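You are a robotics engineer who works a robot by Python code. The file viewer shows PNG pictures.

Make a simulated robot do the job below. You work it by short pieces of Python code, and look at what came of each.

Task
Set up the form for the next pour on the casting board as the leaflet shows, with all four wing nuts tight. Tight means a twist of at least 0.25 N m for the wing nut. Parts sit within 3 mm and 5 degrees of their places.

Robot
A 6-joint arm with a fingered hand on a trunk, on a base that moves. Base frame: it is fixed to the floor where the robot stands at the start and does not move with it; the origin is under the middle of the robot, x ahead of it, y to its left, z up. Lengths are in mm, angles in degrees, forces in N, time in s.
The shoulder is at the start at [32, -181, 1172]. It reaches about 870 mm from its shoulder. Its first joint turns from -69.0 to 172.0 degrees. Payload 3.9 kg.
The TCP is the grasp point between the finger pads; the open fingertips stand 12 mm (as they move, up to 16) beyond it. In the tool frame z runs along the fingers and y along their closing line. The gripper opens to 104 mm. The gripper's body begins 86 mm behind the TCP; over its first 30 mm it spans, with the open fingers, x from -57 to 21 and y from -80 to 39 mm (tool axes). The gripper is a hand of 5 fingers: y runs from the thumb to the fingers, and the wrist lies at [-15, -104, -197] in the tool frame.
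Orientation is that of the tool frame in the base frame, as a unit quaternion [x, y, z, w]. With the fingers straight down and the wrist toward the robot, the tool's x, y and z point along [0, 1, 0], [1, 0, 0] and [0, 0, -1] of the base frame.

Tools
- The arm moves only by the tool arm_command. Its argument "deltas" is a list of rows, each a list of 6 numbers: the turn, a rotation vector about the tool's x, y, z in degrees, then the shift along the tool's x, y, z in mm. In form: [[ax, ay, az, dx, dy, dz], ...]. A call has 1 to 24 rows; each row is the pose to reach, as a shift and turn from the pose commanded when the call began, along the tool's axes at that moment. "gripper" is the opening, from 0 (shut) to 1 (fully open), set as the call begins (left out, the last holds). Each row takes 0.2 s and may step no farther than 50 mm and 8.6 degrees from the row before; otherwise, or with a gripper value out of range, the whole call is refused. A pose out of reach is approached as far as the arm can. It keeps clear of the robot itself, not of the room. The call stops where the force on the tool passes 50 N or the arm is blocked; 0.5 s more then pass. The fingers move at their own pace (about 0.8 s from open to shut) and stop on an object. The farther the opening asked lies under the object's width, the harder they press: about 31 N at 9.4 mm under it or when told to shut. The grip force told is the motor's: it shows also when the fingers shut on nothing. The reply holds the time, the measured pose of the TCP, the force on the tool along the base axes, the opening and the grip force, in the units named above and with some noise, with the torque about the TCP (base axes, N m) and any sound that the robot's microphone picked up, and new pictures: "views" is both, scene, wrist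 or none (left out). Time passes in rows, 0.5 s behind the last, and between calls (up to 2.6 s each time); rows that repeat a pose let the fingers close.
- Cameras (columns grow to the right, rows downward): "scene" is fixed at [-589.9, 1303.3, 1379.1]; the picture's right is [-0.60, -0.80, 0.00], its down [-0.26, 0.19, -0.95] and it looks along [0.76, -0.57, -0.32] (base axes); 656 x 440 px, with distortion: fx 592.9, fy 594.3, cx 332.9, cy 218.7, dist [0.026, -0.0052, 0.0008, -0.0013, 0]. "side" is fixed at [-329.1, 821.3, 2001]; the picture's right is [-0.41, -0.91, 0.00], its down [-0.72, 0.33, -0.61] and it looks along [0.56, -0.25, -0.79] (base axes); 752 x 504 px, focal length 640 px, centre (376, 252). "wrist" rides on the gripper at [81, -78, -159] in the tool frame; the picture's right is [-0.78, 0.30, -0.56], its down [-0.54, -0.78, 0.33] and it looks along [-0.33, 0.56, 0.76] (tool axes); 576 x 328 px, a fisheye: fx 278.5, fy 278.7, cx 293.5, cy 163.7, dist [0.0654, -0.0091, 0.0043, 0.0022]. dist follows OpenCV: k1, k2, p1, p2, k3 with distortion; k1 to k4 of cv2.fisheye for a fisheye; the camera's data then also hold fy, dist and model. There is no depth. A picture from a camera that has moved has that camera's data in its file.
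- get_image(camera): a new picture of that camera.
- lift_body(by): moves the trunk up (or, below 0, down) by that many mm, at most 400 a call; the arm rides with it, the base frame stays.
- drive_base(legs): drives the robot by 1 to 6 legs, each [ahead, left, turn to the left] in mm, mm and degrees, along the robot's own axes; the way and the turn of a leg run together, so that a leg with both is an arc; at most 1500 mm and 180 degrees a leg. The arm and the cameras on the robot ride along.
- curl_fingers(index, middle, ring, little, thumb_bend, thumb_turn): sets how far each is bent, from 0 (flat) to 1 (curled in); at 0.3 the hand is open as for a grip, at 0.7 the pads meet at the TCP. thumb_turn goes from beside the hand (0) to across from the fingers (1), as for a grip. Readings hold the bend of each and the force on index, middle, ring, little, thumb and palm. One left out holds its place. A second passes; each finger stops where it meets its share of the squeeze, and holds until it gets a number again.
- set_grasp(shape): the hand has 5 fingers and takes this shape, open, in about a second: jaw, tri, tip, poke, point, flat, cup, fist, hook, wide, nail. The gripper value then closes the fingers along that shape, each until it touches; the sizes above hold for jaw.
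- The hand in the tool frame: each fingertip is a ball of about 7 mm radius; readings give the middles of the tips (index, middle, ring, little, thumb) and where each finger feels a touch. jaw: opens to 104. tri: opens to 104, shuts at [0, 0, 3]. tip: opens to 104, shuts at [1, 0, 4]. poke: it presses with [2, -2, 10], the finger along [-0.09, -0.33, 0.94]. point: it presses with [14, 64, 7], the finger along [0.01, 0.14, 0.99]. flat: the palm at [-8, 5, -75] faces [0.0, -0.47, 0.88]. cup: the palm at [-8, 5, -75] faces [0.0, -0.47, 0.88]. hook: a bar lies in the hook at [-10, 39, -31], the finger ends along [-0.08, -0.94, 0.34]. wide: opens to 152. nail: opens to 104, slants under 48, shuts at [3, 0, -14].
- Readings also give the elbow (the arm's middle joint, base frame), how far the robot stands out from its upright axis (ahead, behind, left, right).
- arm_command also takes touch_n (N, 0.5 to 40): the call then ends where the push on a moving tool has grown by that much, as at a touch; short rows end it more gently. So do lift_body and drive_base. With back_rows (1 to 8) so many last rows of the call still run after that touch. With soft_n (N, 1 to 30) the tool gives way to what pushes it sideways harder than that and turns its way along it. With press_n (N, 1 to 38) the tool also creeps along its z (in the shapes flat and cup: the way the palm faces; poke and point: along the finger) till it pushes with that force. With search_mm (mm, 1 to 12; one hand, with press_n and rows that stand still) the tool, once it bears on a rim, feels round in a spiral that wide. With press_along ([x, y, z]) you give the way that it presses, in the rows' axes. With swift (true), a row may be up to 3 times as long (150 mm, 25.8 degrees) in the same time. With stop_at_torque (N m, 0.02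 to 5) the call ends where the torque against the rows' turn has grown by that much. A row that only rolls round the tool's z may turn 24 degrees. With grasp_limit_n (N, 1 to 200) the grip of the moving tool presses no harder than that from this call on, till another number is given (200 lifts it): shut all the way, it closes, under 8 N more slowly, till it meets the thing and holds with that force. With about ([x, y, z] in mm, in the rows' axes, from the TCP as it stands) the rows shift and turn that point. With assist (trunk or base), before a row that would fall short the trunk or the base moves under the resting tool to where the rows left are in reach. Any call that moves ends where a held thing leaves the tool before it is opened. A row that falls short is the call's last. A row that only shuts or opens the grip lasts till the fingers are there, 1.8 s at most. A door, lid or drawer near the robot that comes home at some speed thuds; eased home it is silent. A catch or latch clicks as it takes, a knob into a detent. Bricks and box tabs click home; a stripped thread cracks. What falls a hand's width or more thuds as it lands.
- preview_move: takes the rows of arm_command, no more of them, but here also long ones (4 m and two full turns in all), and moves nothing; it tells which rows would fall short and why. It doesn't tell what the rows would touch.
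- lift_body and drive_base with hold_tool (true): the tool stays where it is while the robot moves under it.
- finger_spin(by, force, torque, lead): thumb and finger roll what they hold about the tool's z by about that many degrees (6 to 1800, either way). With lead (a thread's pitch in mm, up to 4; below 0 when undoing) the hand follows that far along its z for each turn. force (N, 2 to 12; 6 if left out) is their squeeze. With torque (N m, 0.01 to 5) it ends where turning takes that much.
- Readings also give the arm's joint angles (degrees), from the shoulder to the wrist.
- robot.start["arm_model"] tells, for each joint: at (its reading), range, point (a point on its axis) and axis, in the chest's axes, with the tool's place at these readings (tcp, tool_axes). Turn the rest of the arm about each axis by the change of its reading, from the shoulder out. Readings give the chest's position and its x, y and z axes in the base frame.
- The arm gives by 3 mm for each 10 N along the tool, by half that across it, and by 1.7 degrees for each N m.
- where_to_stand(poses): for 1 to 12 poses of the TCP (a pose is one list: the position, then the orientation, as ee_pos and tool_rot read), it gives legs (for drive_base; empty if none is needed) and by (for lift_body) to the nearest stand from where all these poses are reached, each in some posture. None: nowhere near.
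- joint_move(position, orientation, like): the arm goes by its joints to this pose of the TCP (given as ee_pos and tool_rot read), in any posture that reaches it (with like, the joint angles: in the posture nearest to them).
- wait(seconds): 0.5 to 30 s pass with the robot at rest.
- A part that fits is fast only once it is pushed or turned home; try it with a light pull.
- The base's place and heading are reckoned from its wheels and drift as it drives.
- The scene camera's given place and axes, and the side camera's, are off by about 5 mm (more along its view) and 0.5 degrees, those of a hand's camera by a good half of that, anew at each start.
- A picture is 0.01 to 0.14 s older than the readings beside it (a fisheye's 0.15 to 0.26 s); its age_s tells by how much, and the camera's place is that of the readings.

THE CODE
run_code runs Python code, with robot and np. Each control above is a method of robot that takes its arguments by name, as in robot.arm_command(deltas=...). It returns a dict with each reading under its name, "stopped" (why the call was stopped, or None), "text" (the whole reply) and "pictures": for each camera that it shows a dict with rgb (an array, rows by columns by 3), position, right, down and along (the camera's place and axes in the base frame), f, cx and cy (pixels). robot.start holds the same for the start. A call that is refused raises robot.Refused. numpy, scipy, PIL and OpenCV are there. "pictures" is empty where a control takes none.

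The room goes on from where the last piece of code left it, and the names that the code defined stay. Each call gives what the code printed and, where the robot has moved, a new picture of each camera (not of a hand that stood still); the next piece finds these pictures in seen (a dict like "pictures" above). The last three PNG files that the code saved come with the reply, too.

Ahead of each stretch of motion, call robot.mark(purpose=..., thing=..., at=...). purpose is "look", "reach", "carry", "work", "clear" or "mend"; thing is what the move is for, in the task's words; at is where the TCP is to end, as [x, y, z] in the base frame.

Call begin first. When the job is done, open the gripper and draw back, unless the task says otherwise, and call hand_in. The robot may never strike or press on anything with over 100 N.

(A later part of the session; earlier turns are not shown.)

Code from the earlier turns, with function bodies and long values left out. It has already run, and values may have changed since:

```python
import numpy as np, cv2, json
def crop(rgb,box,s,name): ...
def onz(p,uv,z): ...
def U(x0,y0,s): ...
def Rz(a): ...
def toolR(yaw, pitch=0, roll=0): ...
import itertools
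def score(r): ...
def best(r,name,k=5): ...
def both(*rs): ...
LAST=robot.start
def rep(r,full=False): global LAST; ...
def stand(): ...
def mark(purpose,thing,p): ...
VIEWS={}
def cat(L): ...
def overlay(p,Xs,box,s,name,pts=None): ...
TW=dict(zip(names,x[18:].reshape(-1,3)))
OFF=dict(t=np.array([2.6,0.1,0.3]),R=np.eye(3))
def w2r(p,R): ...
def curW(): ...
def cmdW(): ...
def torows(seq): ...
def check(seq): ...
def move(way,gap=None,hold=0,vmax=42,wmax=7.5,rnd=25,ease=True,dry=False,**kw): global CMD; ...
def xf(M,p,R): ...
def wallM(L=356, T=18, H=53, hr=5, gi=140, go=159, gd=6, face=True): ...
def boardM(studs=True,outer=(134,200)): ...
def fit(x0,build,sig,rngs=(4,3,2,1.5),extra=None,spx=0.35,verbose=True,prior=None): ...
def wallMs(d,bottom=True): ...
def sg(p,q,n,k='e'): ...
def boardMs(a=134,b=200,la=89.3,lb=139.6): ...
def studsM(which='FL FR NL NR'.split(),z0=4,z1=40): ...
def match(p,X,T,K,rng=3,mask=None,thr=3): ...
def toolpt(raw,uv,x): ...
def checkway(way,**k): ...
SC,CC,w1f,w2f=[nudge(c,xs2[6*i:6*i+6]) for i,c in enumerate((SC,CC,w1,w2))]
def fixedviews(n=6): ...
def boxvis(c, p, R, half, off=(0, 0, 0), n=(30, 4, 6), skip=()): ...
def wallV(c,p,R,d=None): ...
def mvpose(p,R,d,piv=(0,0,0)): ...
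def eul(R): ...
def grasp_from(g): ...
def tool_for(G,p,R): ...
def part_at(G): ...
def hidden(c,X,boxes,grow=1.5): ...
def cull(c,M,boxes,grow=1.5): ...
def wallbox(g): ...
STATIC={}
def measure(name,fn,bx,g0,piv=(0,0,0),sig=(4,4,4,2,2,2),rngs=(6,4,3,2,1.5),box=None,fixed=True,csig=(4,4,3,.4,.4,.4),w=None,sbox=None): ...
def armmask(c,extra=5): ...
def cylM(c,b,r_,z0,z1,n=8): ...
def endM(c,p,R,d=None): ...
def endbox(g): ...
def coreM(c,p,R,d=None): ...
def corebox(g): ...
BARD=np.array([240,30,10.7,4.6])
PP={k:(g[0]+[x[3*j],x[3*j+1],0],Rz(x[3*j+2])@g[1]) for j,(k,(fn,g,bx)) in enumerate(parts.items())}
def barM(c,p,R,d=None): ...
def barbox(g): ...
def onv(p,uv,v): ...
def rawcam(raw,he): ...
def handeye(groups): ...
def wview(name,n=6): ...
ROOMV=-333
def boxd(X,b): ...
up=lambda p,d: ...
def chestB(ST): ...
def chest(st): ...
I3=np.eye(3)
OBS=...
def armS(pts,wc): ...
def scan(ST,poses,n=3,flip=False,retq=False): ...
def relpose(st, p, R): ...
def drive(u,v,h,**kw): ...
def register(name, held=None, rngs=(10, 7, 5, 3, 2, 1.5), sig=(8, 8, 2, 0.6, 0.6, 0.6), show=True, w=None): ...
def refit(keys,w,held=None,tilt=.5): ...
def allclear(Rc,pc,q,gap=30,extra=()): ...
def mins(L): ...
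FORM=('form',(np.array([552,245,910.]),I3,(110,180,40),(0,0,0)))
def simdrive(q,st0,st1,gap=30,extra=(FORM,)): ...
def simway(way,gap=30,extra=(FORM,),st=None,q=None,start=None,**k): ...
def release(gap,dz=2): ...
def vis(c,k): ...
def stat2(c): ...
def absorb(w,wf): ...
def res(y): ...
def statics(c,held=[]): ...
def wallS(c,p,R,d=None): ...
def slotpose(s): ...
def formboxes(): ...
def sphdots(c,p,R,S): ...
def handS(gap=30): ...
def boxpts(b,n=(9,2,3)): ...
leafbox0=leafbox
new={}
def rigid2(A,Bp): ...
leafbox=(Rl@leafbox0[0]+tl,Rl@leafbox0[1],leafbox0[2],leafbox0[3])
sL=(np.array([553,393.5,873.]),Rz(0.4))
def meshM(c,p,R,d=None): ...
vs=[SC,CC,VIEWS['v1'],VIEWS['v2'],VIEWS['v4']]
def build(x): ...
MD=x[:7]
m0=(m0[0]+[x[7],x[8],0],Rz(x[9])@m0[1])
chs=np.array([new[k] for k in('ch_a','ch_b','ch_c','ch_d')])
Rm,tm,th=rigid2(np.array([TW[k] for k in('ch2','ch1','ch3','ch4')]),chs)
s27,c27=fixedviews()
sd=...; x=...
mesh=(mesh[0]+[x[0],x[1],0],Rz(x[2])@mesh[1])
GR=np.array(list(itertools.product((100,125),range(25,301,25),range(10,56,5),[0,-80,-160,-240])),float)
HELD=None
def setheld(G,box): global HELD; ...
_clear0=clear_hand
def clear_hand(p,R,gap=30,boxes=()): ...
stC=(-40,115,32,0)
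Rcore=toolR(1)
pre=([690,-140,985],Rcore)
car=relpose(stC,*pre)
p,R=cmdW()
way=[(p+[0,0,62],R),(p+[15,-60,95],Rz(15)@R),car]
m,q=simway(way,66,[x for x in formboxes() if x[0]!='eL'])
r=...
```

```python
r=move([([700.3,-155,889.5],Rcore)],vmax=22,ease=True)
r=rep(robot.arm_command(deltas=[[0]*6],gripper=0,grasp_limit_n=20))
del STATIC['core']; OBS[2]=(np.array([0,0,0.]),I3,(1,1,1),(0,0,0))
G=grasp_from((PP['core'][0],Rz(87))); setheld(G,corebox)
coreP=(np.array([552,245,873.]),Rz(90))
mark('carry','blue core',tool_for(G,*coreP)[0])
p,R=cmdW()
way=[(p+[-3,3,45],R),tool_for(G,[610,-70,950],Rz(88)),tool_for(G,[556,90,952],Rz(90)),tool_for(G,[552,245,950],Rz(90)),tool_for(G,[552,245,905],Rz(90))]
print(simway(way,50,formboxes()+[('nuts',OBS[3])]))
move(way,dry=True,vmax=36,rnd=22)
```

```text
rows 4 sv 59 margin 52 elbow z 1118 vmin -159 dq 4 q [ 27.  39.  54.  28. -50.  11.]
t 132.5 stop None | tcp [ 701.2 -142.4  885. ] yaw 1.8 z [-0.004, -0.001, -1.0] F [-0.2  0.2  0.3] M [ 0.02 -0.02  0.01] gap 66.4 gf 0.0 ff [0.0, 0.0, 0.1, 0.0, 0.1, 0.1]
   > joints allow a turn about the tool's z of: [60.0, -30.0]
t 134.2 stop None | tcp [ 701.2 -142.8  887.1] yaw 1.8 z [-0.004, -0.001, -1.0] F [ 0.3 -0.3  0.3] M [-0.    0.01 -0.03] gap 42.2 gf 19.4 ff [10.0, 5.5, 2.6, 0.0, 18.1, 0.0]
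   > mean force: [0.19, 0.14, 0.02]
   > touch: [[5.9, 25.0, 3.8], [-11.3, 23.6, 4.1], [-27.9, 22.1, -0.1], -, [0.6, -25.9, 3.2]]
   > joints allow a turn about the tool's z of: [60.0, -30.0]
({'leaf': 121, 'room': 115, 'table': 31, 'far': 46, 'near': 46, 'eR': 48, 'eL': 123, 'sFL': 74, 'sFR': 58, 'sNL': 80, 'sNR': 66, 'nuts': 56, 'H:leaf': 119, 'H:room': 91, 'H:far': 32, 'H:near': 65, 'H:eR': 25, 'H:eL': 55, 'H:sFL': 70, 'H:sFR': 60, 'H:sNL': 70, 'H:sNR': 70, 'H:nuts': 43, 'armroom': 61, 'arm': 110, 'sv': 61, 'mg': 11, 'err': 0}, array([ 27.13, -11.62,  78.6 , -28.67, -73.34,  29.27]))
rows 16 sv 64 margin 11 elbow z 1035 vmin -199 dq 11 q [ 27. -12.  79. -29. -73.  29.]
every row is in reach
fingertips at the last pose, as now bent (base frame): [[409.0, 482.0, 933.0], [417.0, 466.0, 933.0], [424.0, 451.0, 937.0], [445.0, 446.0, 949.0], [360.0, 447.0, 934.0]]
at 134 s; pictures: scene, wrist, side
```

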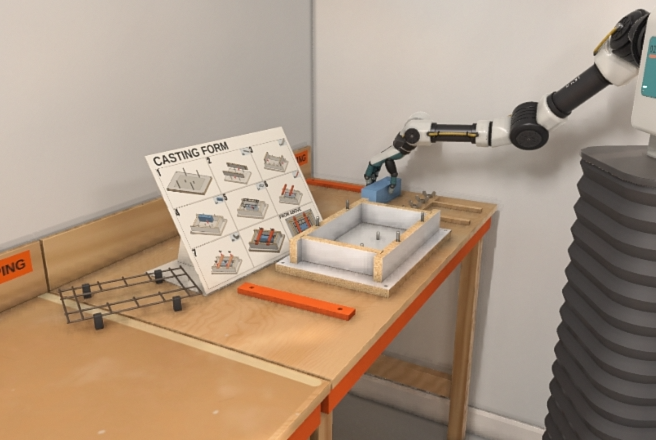

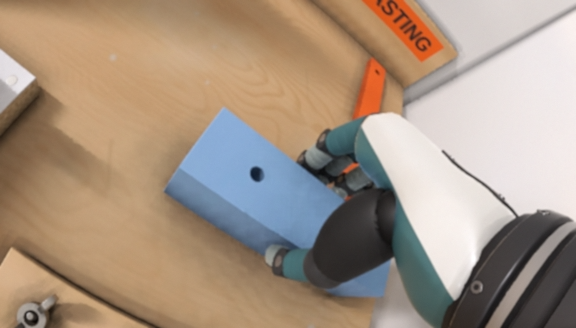

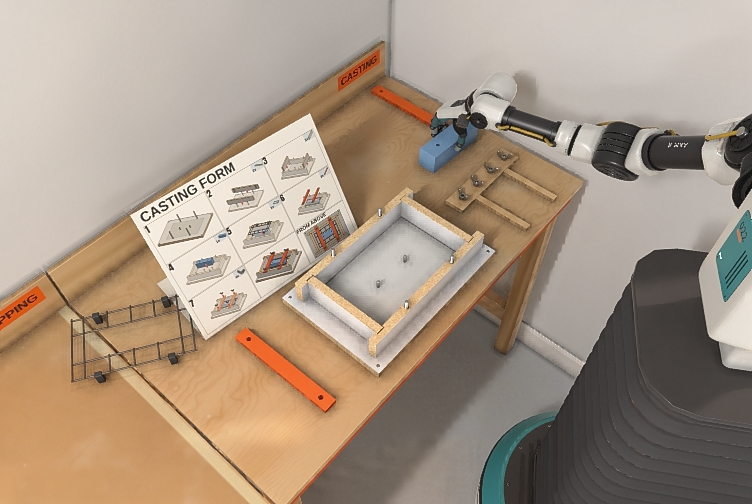

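```python
wn=wview('v28')
r=move(way,vmax=36,rnd=22,hold=3)
wf=register('v29',corebox(part_at(G)))
wf=refit(['far','near','eR','eL'],wf,corebox(part_at(G)),tilt=.03)
wf,g=measure('v29',coreM,corebox,part_at(G),piv=(0,0,35),w=wf,sig=(4,4,4,3,3,3),rngs=(8,6,4,3,2,1.5),box=(80,60,460,328),sbox=55)
print([ (g[0]+g[1]@np.array([s*45,0,0])).round(2) for s in(1,-1)])
```

```text
rows 19 sv 64 margin 11 elbow z 1035 vmin -199 dq 11 q [ 27. -12.  79. -29. -73.  29.]
t 138.1 stop None | tcp [545.1 257.4 936.7] yaw 4.7 z [-0.0, -0.003, -1.0] F [ 0.5 -0.6 -2.3] M [0.   0.01 0.01] gap 41.3 gf 19.9 ff [10.3, 6.0, 3.0, 0.1, 19.3, 0.0]
   > mean force: [0.02, 0.11, -3.25]
   > touch: [[7.4, 25.4, 3.7], [-11.1, 23.7, 4.6], [-27.0, 22.5, 0.1], -, [-0.2, -25.5, 3.0]]
   > joints allow a turn about the tool's z of: [0.0, -120.0]
n,med px [(143, 0.26)]
reg: tcp shift [ 0.6 -2.1 -2.4] rot [0.45 0.63 0.4 ] OFF [  7.31 -11.4   -0.2 ] [-0.04 -0.04 -0.49]
far [652.44 244.21 873.04] [89.56 -0.03  0.01]
near [452.7  243.82 873.04] [-89.9    0.    -0.01]
eR [552.5   95.37 873.  ] [ 0.17  0.   -0.  ]
eL [553.   394.21 873.01] [ 0.17 -0.   -0.01]
n,med px [(151, 0.24), (64, 0.19), (67, 0.13), (63, 0.14)]
cam [-0.73  0.47 -0.31  0.05  0.18  0.05] part [551.09 244.26 902.34] ypr [90.61  0.04 -0.17] sd [0.12 0.09 0.14 0.1  0.13 0.07]
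[array([550.61, 289.26, 902.31]), array([551.57, 199.26, 902.37])]
at 138 s; pictures: scene, wrist, side, a.png, b.png
```

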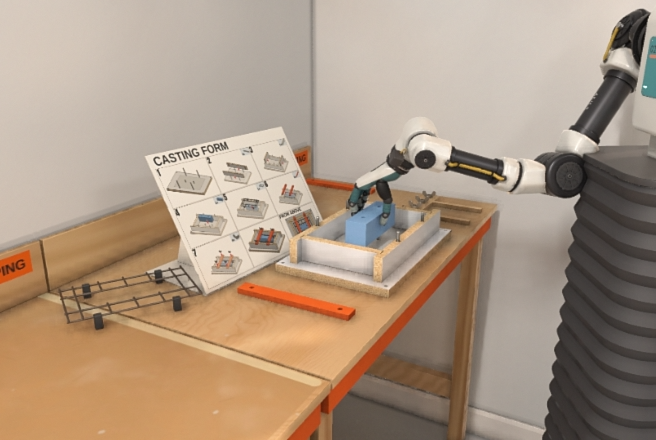

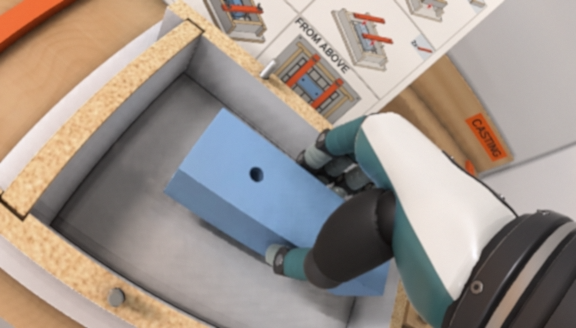

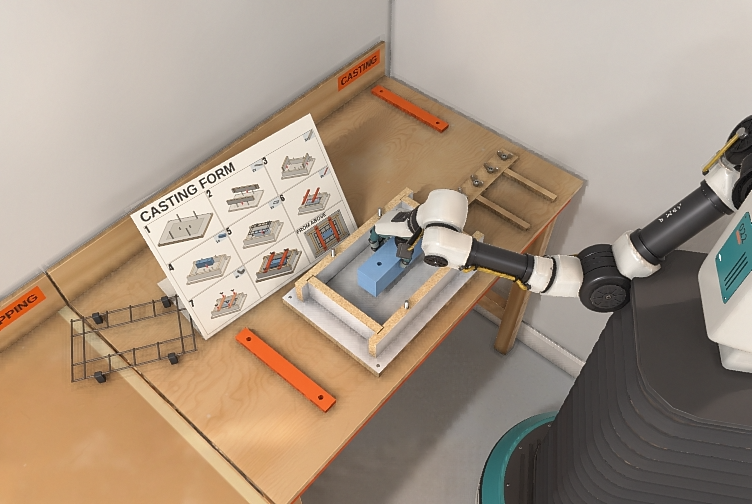

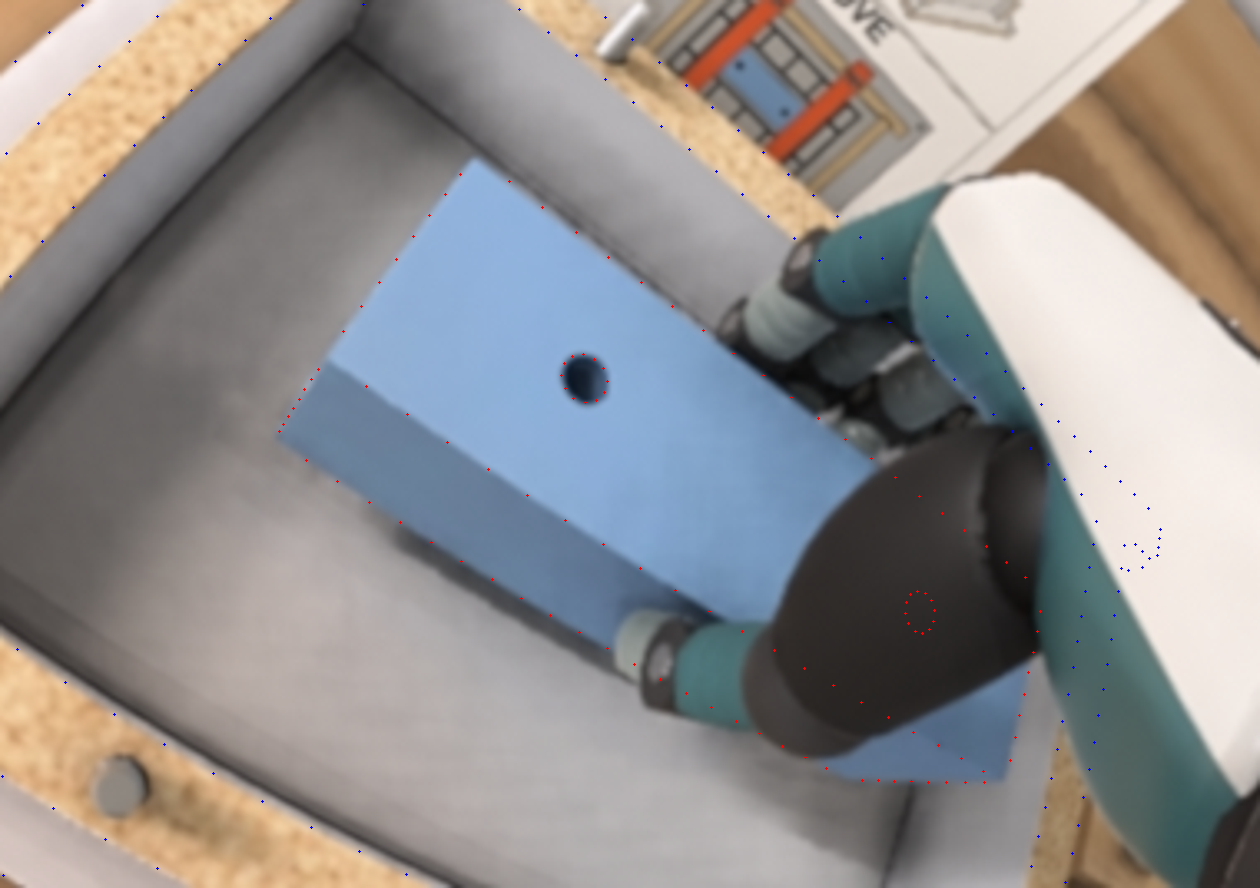

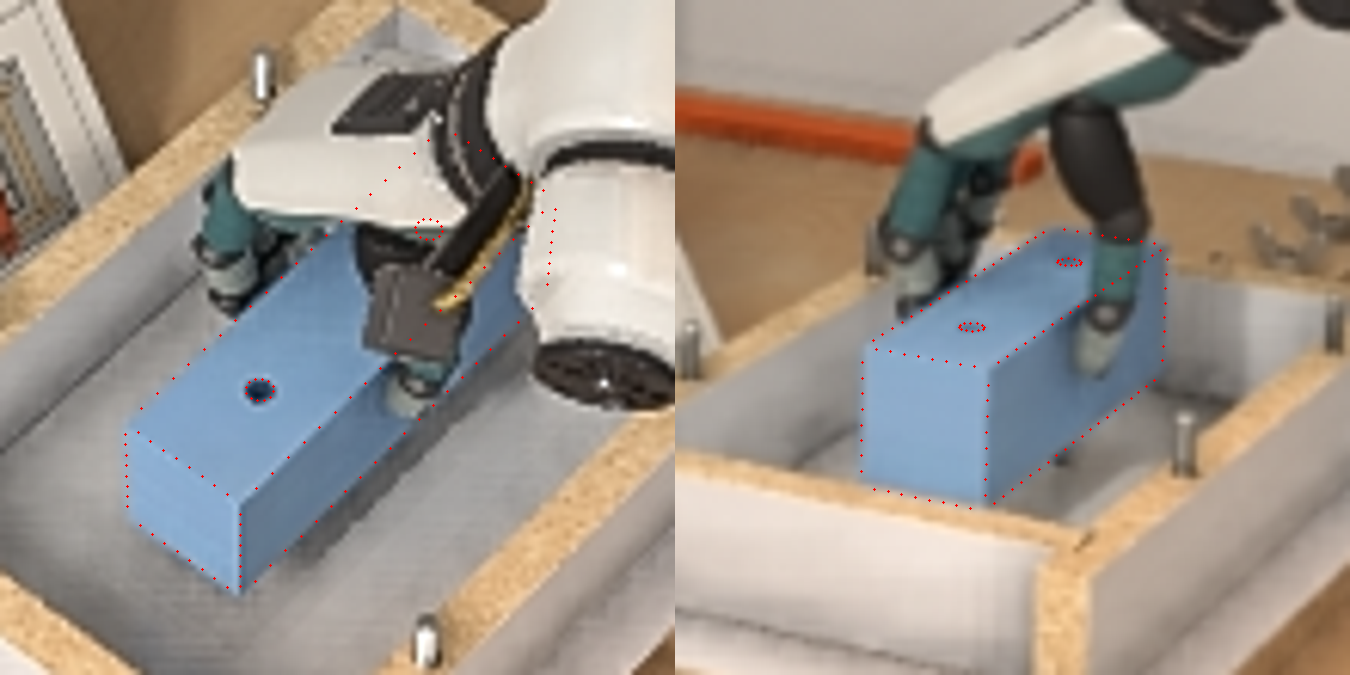

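```python
G=grasp_from(g)
r=move([tool_for(G,[552,245,896.5],Rz(90))],vmax=3,hold=3,ease=False)
wf,g=measure('v30',coreM,corebox,part_at(G),piv=(0,0,35),rngs=(4,3,2,1.5),box=(80,60,460,328),sbox=55)
print([ (g[0]+g[1]@np.array([s*45,0,0])).round(2) for s in(1,-1)])
```

```text
rows 5 sv 101 margin 12 elbow z 1061 vmin 112 dq 1 q [ 27. -11.  78. -29. -73.  30.]
t 139.2 stop None | tcp [546.7 256.6 930.4] yaw 4.3 z [-0.001, -0.006, -1.0] F [-0.  -1.  -3.1] M [-0.01  0.03 -0.04] gap 41.3 gf 20.3 ff [10.3, 6.0, 3.1, 0.0, 19.5, 0.0]
   > mean force: [0.17, 0.18, -3.43]
   > touch: [[7.5, 25.4, 3.7], [-11.7, 24.7, 3.9], [-27.5, 22.5, -0.4], -, [-0.4, -26.1, 2.7]]
   > joints allow a turn about the tool's z of: [0.0, -120.0]
n,med px [(145, 0.24), (65, 0.25), (67, 0.12), (53, 0.17)]
cam [ 1.84  1.47  3.77 -0.35 -0.29  0.28] part [552.67 245.   897.31] ypr [90.23 -0.04 -0.3 ] sd [0.11 0.09 0.17 0.11 0.16 0.07]
[array([552.49, 290.  , 897.34]), array([552.85, 200.  , 897.28])]
at 139 s; pictures: scene, wrist, side, a.png, b.png
```

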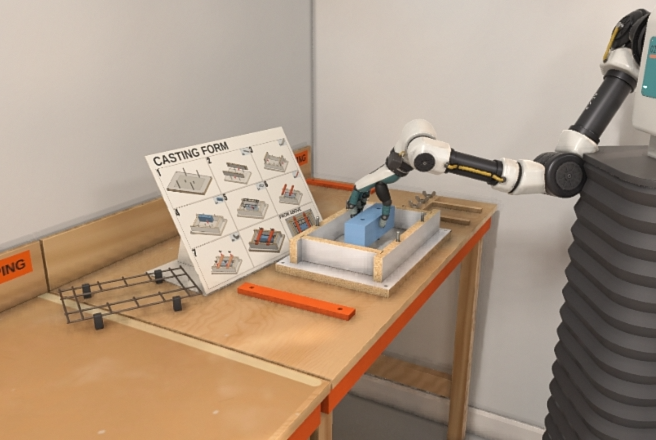

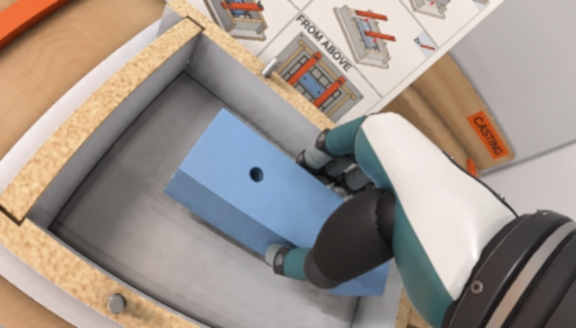

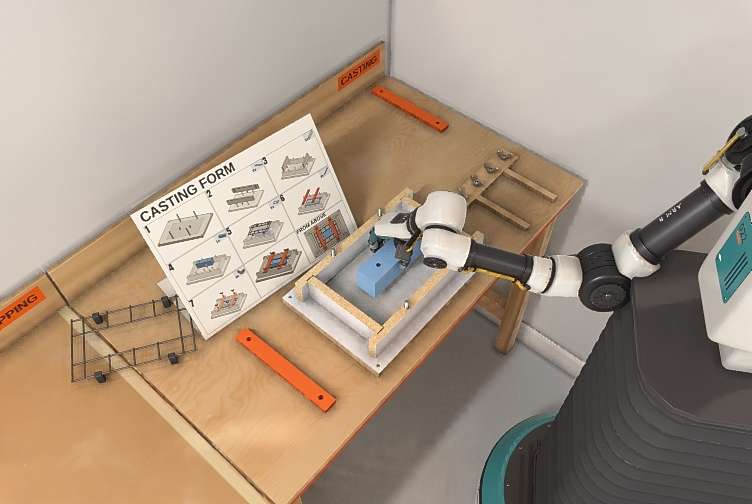

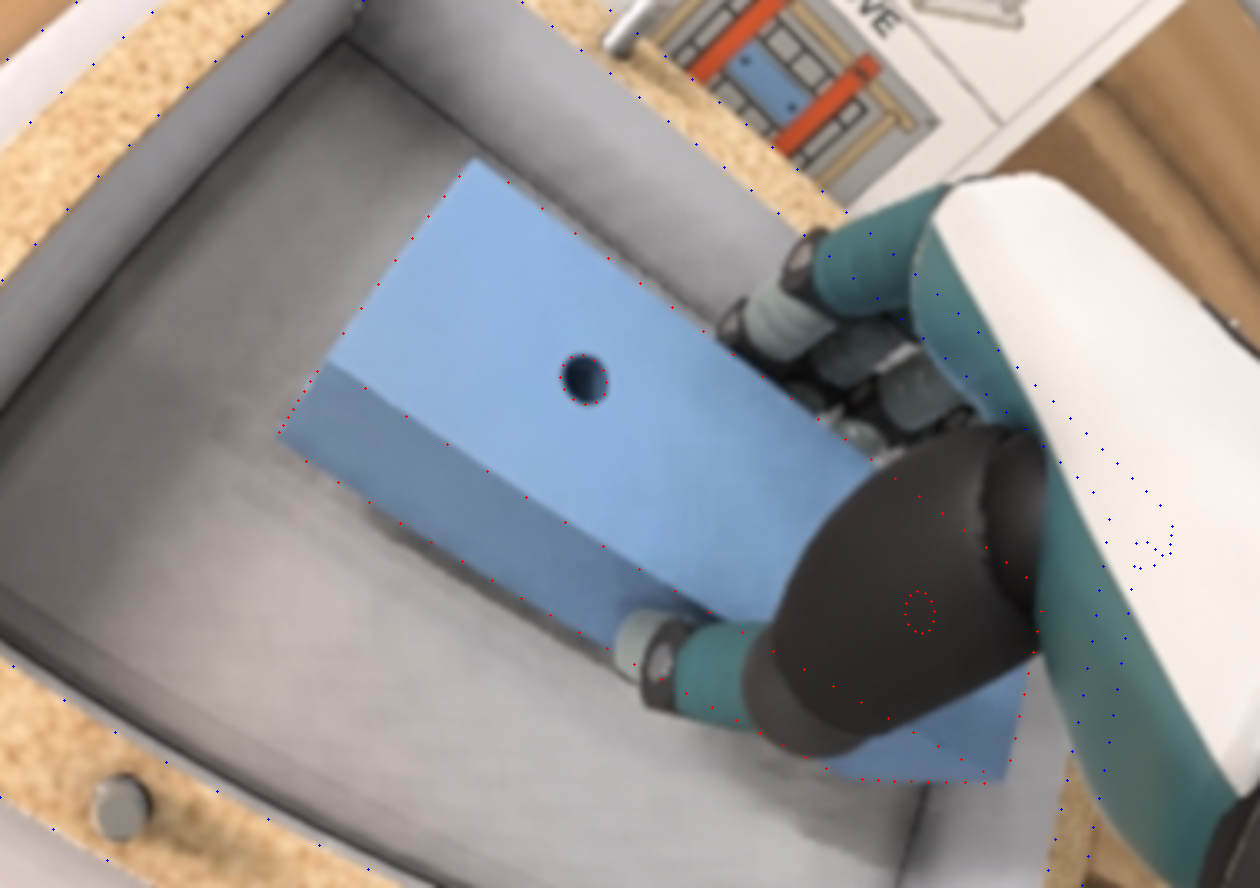

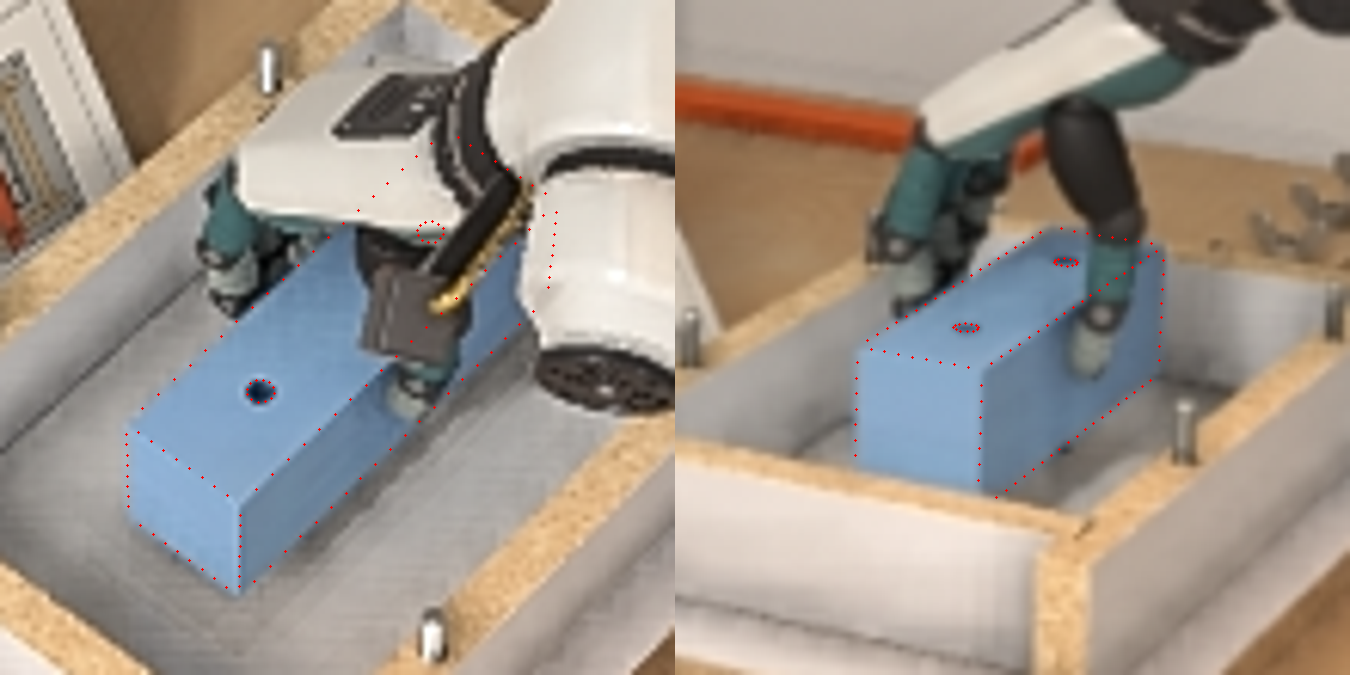

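```python
G=grasp_from(g)
r=move([tool_for(G,[552.2,245,895.5],Rz(90)),tool_for(G,[552.2,245,885],Rz(90))],vmax=2.2,rnd=0,ease=False,touch_n=3)
if r['stopped'] is None and abs(r['wrist_force'][2]+3.3)<1.6:
    r=move([tool_for(G,[552.2,245,871],Rz(90))],vmax=4,ease=False,touch_n=6)
print(part_at(G)[0])
```

```text
rows 6 sv 99 margin 12 elbow z 1060 vmin 110 dq 1 q [ 27. -11.  76. -29. -71.  31.]
t 140.8 stop None | tcp [547.6 257.5 919.7] yaw 4.3 z [-0.002, -0.004, -1.0] F [ 0.3 -0.  -3.2] M [0.   0.01 0.03] gap 41.3 gf 20.0 ff [10.3, 6.0, 3.1, 0.0, 19.4, 0.0]
   > touch: [[7.2, 24.6, 3.7], [-10.8, 24.6, 3.2], [-26.8, 23.3, 0.0], -, [-0.2, -25.6, 3.3]]
   > joints allow a turn about the tool's z of: [10.0, -120.0]
rows 4 sv 97 margin 12 elbow z 1058 vmin 108 dq 1 q [ 26. -11.  74. -29. -69.  33.]
t 141.9 stop None | tcp [547.2 256.6 905.1] yaw 4.3 z [-0.002, -0.004, -1.0] F [-1.   0.7 -0.8] M [0.   0.   0.01] gap 41.3 gf 19.9 ff [10.3, 5.9, 3.1, 0.0, 19.7, 0.0]
   > touch: [[6.8, 25.2, 4.1], [-11.6, 23.8, 3.8], [-27.0, 22.6, -0.6], -, [-0.1, -25.9, 2.7]]
   > joints allow a turn about the tool's z of: [10.0, -120.0]
[552.2 245.  871. ]
at 142 s; pictures: scene, wrist, side
```

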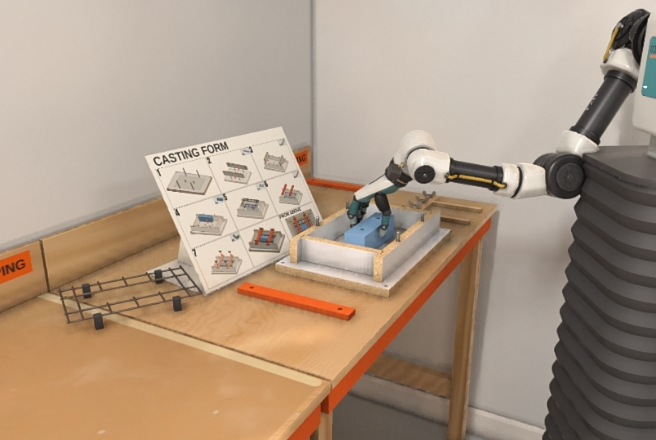

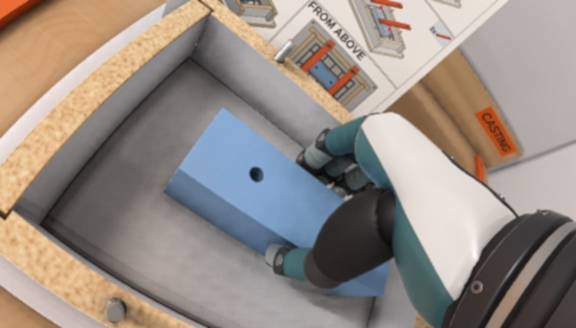

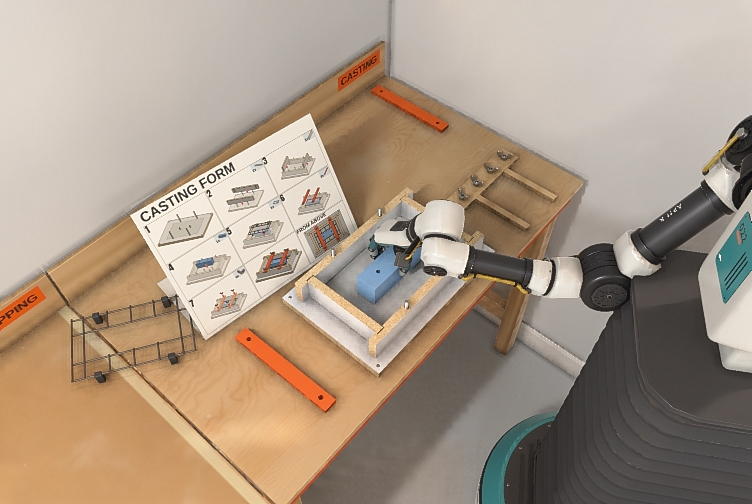

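```python
import inspect,time
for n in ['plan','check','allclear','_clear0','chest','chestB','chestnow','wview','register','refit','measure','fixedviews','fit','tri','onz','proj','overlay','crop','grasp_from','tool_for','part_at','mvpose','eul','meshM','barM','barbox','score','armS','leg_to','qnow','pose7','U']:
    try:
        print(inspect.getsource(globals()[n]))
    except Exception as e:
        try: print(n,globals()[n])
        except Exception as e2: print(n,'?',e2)
print(LAST['text'])
print(mesh,MD,BARD,PP,OFF,OBS,FORM,GR.shape,GR.min(0),GR.max(0))
```

```text
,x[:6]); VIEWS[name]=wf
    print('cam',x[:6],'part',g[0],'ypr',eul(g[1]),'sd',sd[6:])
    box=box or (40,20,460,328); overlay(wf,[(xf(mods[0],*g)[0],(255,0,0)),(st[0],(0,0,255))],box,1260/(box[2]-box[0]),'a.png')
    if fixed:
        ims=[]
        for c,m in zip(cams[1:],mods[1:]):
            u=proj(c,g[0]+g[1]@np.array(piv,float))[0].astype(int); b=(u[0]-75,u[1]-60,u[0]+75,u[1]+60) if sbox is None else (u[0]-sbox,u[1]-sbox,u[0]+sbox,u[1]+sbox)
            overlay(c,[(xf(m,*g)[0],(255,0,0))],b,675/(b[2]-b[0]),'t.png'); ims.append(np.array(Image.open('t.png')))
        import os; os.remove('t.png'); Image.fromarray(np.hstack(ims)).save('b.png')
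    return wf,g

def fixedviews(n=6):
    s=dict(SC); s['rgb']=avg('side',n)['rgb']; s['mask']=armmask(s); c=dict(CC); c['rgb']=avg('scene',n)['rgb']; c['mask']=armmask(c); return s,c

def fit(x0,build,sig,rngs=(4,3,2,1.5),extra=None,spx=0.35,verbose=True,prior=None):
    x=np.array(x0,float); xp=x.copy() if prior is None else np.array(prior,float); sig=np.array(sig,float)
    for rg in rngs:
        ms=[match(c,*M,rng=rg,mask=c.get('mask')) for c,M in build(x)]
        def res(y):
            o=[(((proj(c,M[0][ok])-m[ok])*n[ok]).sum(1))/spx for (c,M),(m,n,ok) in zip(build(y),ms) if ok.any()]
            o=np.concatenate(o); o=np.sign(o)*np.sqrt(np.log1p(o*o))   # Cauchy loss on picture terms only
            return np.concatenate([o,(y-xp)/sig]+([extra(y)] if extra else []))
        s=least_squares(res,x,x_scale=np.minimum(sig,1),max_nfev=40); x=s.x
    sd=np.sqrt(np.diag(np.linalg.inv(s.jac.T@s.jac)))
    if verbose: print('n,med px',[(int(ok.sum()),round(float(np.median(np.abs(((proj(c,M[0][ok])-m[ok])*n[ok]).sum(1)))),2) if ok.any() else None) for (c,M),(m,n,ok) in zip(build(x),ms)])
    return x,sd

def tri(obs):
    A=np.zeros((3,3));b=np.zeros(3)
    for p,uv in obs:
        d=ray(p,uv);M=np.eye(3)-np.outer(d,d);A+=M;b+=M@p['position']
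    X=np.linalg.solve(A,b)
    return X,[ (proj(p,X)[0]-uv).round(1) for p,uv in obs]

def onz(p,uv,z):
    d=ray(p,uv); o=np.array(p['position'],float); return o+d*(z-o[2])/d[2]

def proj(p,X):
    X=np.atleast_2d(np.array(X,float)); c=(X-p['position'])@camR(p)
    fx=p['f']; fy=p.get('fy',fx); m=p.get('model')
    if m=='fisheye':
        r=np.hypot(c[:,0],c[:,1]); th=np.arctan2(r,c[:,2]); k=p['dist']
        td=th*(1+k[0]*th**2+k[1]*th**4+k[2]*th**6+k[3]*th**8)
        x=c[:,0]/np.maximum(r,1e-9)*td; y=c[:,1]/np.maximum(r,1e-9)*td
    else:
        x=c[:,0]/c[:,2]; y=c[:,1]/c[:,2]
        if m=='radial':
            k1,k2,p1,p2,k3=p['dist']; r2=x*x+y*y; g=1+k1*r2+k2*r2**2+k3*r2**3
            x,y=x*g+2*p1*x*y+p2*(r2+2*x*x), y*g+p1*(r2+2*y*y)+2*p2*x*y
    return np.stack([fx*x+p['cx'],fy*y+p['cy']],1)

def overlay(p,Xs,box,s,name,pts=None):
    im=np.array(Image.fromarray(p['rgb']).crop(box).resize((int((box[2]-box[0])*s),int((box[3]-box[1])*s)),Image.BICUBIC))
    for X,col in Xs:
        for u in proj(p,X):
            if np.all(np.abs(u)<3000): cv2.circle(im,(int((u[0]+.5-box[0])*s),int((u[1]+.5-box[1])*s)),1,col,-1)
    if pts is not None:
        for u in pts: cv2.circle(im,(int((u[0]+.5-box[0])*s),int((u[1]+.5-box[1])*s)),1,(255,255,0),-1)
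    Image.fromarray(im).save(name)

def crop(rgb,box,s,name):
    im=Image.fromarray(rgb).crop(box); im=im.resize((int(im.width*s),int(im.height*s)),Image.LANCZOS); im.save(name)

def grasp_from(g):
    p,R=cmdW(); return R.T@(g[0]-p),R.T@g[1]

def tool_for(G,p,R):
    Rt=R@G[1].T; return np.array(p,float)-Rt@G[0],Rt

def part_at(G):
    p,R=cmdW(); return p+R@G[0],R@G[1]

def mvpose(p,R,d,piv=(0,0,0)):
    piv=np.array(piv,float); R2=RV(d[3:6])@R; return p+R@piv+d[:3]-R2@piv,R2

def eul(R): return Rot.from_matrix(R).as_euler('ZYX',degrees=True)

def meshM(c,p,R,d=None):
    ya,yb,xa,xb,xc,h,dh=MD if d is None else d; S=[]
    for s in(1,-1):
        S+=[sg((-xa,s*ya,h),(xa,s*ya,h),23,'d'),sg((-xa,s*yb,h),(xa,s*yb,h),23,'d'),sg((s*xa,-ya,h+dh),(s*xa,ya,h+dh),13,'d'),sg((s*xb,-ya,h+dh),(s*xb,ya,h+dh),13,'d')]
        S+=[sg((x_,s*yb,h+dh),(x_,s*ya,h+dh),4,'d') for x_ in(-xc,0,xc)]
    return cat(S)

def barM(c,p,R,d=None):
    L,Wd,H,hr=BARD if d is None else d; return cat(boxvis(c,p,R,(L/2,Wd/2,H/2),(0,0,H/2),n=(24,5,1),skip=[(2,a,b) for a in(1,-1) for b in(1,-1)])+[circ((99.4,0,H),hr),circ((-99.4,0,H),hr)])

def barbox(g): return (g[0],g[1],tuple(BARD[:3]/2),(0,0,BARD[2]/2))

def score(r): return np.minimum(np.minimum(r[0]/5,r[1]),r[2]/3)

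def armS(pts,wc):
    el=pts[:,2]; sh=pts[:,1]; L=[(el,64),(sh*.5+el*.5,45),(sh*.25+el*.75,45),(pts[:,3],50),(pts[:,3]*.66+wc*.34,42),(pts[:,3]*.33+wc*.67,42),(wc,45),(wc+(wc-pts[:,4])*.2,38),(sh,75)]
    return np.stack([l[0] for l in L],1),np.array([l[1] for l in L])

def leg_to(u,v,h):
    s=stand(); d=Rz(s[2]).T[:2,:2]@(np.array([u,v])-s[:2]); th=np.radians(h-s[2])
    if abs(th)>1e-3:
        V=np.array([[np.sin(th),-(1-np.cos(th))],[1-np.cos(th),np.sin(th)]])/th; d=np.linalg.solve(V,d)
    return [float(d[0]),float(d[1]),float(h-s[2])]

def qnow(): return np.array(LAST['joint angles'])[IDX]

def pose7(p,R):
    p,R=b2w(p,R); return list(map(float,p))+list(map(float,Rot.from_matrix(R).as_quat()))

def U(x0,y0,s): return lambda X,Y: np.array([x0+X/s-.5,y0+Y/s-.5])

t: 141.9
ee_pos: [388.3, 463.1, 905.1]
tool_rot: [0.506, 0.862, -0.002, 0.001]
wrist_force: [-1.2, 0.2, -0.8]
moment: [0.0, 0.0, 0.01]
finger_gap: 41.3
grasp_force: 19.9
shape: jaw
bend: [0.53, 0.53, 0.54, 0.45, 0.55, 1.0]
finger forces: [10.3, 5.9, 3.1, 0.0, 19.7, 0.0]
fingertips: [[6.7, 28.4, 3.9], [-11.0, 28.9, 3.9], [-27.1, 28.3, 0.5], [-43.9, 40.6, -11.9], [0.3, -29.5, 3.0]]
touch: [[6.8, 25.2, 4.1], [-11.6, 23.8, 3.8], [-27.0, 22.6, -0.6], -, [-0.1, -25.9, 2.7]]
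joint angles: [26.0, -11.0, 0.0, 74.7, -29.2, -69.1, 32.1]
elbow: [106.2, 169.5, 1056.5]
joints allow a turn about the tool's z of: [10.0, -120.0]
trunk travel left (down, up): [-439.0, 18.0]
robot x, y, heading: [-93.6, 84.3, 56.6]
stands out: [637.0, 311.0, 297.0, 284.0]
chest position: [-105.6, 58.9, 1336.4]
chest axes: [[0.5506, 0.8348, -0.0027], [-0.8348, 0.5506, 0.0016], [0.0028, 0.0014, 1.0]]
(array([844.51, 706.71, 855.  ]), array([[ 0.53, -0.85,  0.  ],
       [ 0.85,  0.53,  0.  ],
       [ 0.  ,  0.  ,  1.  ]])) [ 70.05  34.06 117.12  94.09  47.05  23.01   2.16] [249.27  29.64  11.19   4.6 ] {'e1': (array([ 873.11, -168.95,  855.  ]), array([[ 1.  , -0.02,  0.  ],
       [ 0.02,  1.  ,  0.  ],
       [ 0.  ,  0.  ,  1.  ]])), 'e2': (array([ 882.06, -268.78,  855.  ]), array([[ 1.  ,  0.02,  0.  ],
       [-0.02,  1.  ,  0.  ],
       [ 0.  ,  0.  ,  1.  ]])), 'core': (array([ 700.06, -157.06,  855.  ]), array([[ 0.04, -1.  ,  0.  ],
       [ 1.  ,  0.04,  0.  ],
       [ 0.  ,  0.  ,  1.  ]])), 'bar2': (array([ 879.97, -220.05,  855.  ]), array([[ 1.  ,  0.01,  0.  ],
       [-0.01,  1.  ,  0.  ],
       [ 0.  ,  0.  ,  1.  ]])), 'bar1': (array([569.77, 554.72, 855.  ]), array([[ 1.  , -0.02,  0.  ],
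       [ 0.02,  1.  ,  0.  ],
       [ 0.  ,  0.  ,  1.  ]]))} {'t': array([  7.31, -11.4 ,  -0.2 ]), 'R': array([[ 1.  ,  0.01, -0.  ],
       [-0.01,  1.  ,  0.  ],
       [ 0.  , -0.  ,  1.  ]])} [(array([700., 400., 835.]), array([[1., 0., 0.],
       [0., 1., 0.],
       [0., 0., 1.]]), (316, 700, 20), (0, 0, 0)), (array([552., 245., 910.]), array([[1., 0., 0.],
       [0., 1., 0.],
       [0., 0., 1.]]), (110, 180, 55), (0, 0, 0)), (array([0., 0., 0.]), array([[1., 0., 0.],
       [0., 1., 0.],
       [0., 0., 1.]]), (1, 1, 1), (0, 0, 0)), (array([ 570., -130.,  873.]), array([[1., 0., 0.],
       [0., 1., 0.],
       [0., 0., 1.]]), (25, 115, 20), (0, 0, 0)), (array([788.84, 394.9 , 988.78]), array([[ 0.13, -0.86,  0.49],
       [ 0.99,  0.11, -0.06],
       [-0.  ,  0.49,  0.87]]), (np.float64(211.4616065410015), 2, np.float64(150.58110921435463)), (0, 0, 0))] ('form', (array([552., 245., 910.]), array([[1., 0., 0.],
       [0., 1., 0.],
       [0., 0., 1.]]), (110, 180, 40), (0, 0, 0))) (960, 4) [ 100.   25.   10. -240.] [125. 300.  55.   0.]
at 142 s; pictures: none, as the robot has not moved
```

```python
s,c=fixedviews()
crop(s['rgb'],(0,0,752,504),1.8,'a.png'); crop(c['rgb'],(0,0,656,440),2,'b.png')
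```

```text
at 142 s; pictures: a.png, b.png
```

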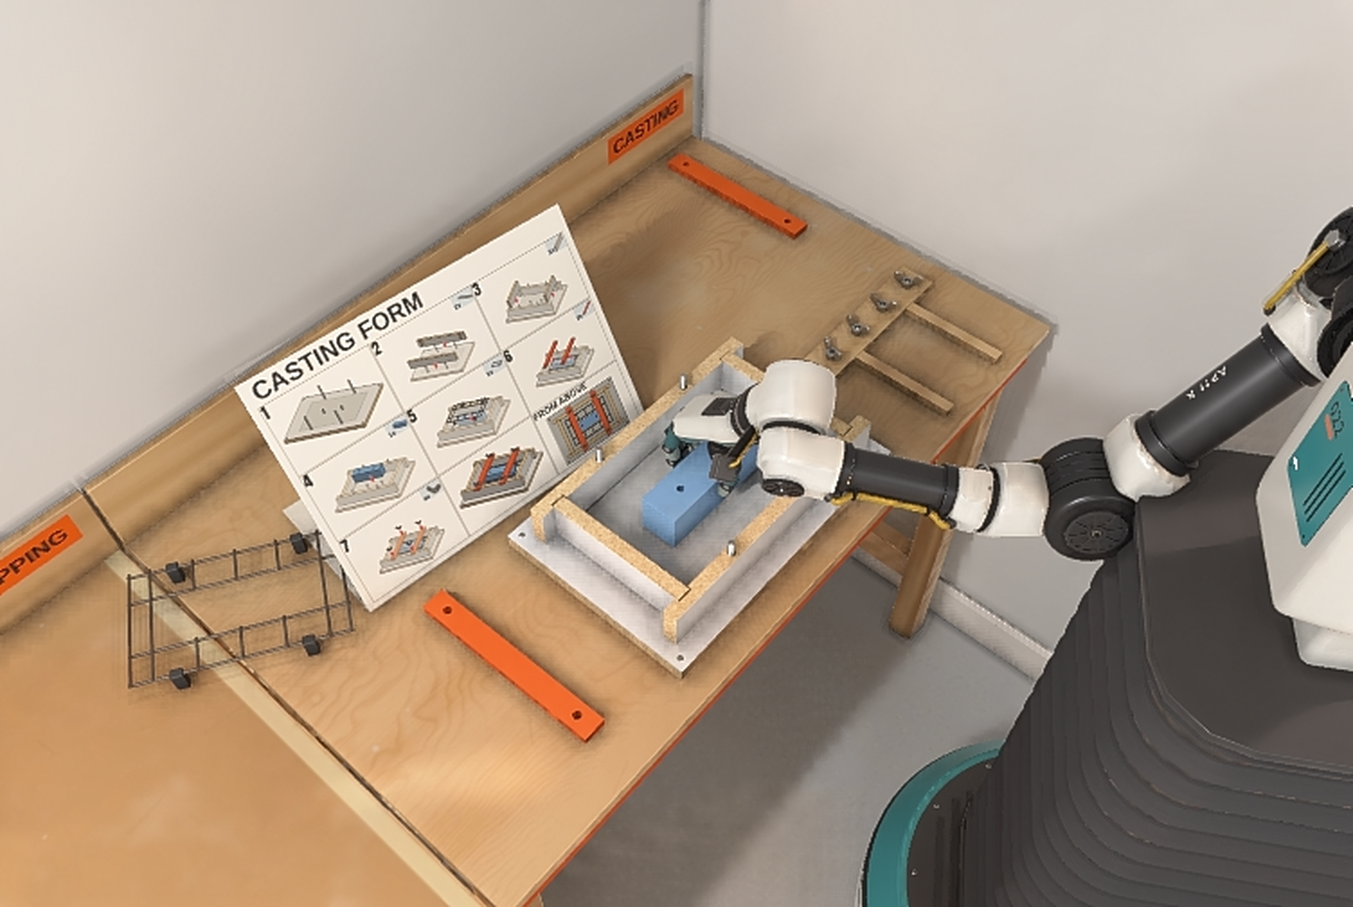

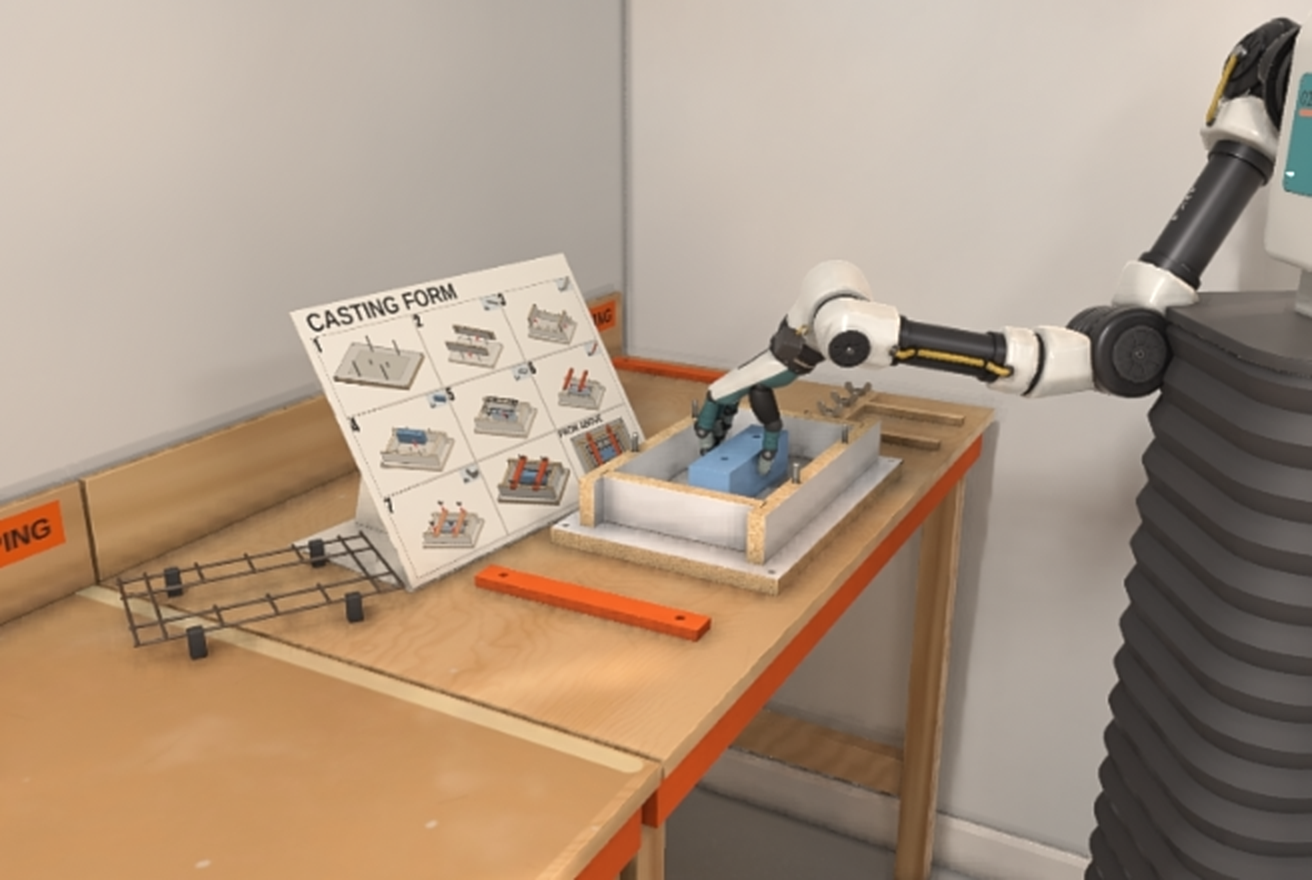

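```python
import itertools
GR=np.array(list(itertools.product(np.arange(-150,126,25),np.arange(100,1001,50),np.arange(-30,61,10),(0,-80))),float)
pm=np.array([844.5,706.7,881]); 
rP=scan(GR,[(up(pm,120),toolR(-32)),(pm,toolR(-32)),(pm+[-20,45,15],toolR(-32))]); best(rP,'pick',8)
pl=np.array([552,245,899.])
rQ=scan(GR,[(up(pl,110),toolR(0)),(pl,toolR(0))]); best(rQ,'place',8)
best(both(rP,rQ),'both',8)
pb=np.array([569.8,554.7,864]); pb2=np.array([552,320,936.])
rB=scan(GR,[(up(pb,100),toolR(-88)),(pb,toolR(-88))]); rB2=scan(GR,[(up(pb2,60),toolR(-88)),(pb2,toolR(-88))])
best(rB,'bar1 pick'); best(rB2,'bar1 place'); best(both(rB,rB2),'bar1 both'); best(both(rB,rB2,rQ),'bar1 both + mesh place')
```

```text
pick 270
    [125. 750.  30. -80.] sv91 mg19 cl98
    [125. 900.  20. -80.] sv89 mg24 cl93
    [125. 800.  30. -80.] sv95 mg18 cl86
    [125. 950.  20. -80.] sv88 mg25 cl91
    [125. 850.  20. -80.] sv88 mg24 cl101
    [125. 850.  30. -80.] sv90 mg17 cl79
    [100. 850.  30. -80.] sv86 mg22 cl96
    [125. 800.  40.   0.] sv85 mg23 cl140
place 1186
    [-125.  400.   10.  -80.] sv108 mg25 cl78
    [-125.  300.   20.  -80.] sv107 mg22 cl74
    [-75. 500.   0. -80.] sv107 mg22 cl76
    [-25. 600. -10. -80.] sv106 mg22 cl78
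    [-50. 550. -10. -80.] sv110 mg21 cl80
    [-100.  500.    0.  -80.] sv106 mg26 cl80
    [-100.  400.   10.  -80.] sv105 mg21 cl74
    [-150.  300.   20.  -80.] sv105 mg26 cl75
both 1
    [125. 950.   0. -80.] sv23 mg15 cl112
    [125. 900.   0. -80.] sv5 mg10 cl102
bar1 pick 360
    [100. 950. -10.   0.] sv93 mg18 cl124
    [ 125. 1000.  -10.    0.] sv97 mg18 cl119
    [ 100. 1000.  -10.    0.] sv88 mg20 cl124
    [125. 950. -10.   0.] sv101 mg16 cl115
    [ 75. 950. -10.   0.] sv82 mg20 cl124
bar1 place 592
    [125. 800. -20.   0.] sv100 mg21 cl96
    [ 75. 800. -10.   0.] sv94 mg19 cl95
    [100. 850. -10.   0.] sv93 mg20 cl96
    [125. 850. -20.   0.] sv92 mg24 cl96
    [100. 800. -20.   0.] sv91 mg20 cl96
bar1 both 202
    [125. 950. -10.   0.] sv74 mg16 cl96
    [ 25. 850.   0.   0.] sv71 mg15 cl95
    [ 50. 900.   0.   0.] sv67 mg14 cl95
    [ 75. 900. -10.   0.] sv67 mg13 cl96
    [100. 900. -10.   0.] sv80 mg13 cl96
bar1 both + mesh place 73
    [ 50. 800.   0.   0.] sv60 mg12 cl89
    [-25. 750.  10.   0.] sv54 mg12 cl93
    [ 25. 800.   0.   0.] sv53 mg12 cl95
    [ 75. 800.   0.   0.] sv52 mg11 cl83
    [-25. 700.  10.   0.] sv50 mg11 cl87
at 142 s; pictures: none, as the robot has not moved
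```

```python
GR=np.array(list(itertools.product(np.arange(-60,61,20),np.arange(500,951,25),np.arange(-10,51,5),(0,-40,-80))),float)
rP=scan(GR,[(up(pm,100),toolR(-32)),(pm,toolR(-32)),(pm+[-20,45,15],toolR(-32))]); best(rP,'pick',10)
m0=GR[:,3]==0
s=score(rP); o=np.argsort(-s*m0)[:8]; print([(GR[i].tolist(),round(rP[0][i]),round(rP[1][i])) for i in o])
rQ=scan(GR,[(up(pl,110),toolR(0)),(pl,toolR(0))])
rB=scan(GR,[(up(pb,100),toolR(-88)),(pb,toolR(-88))]); rB2=scan(GR,[(up(pb2,60),toolR(-88)),(pb2,toolR(-88))])
best(both(rB,rB2,rQ),'bar1 both + mesh place',10)
print(onz(CC,U(0,0,2)(650,770),855),onz(SC,U(0,0,1.8)(1055,328),855))
```

```text
pick 361
    [ 60. 750.  45. -80.] sv72 mg23 cl114
    [ 60. 775.  45. -80.] sv72 mg23 cl111
    [ 60. 825.  40. -80.] sv72 mg26 cl112
    [ 60. 800.  40. -80.] sv71 mg26 cl114
    [ 60. 700.  50. -80.] sv71 mg21 cl117
    [ 60. 725.  45. -80.] sv70 mg23 cl120
    [ 60. 775.  40. -80.] sv70 mg26 cl119
    [ 60. 850.  40. -80.] sv70 mg26 cl111
    [ 60. 725.  50. -80.] sv70 mg21 cl112
    [ 60. 850.  35. -80.] sv68 mg29 cl117
[([60.0, 800.0, 50.0, 0.0], 61, 33), ([60.0, 825.0, 50.0, 0.0], 60, 35), ([60.0, 775.0, 50.0, 0.0], 59, 33), ([60.0, 850.0, 45.0, 0.0], 57, 36), ([60.0, 750.0, 50.0, 0.0], 56, 32), ([60.0, 875.0, 45.0, 0.0], 56, 38), ([60.0, 825.0, 45.0, 0.0], 56, 36), ([60.0, 850.0, 50.0, 0.0], 55, 37)]
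bar1 both + mesh place 398
    [  0. 750.   5.   0.] sv63 mg12 cl91
    [ 40. 800.   0.   0.] sv58 mg12 cl92
    [  0. 775.   5.   0.] sv57 mg13 cl94
    [ 60. 800.   0.   0.] sv58 mg11 cl87
    [ 20. 775.   5.   0.] sv55 mg11 cl88
    [-20. 725.  10.   0.] sv55 mg11 cl88
    [ 20. 750.   5.   0.] sv57 mg11 cl84
    [ 60. 825.   0.   0.] sv54 mg12 cl91
    [  0. 800.   0. -40.] sv53 mg11 cl90
    [-20. 775.   0. -40.] sv56 mg11 cl94
[385.22 763.55 855.  ] [ 375.9  -295.95  855.  ]
at 142 s; pictures: none, as the robot has not moved
```

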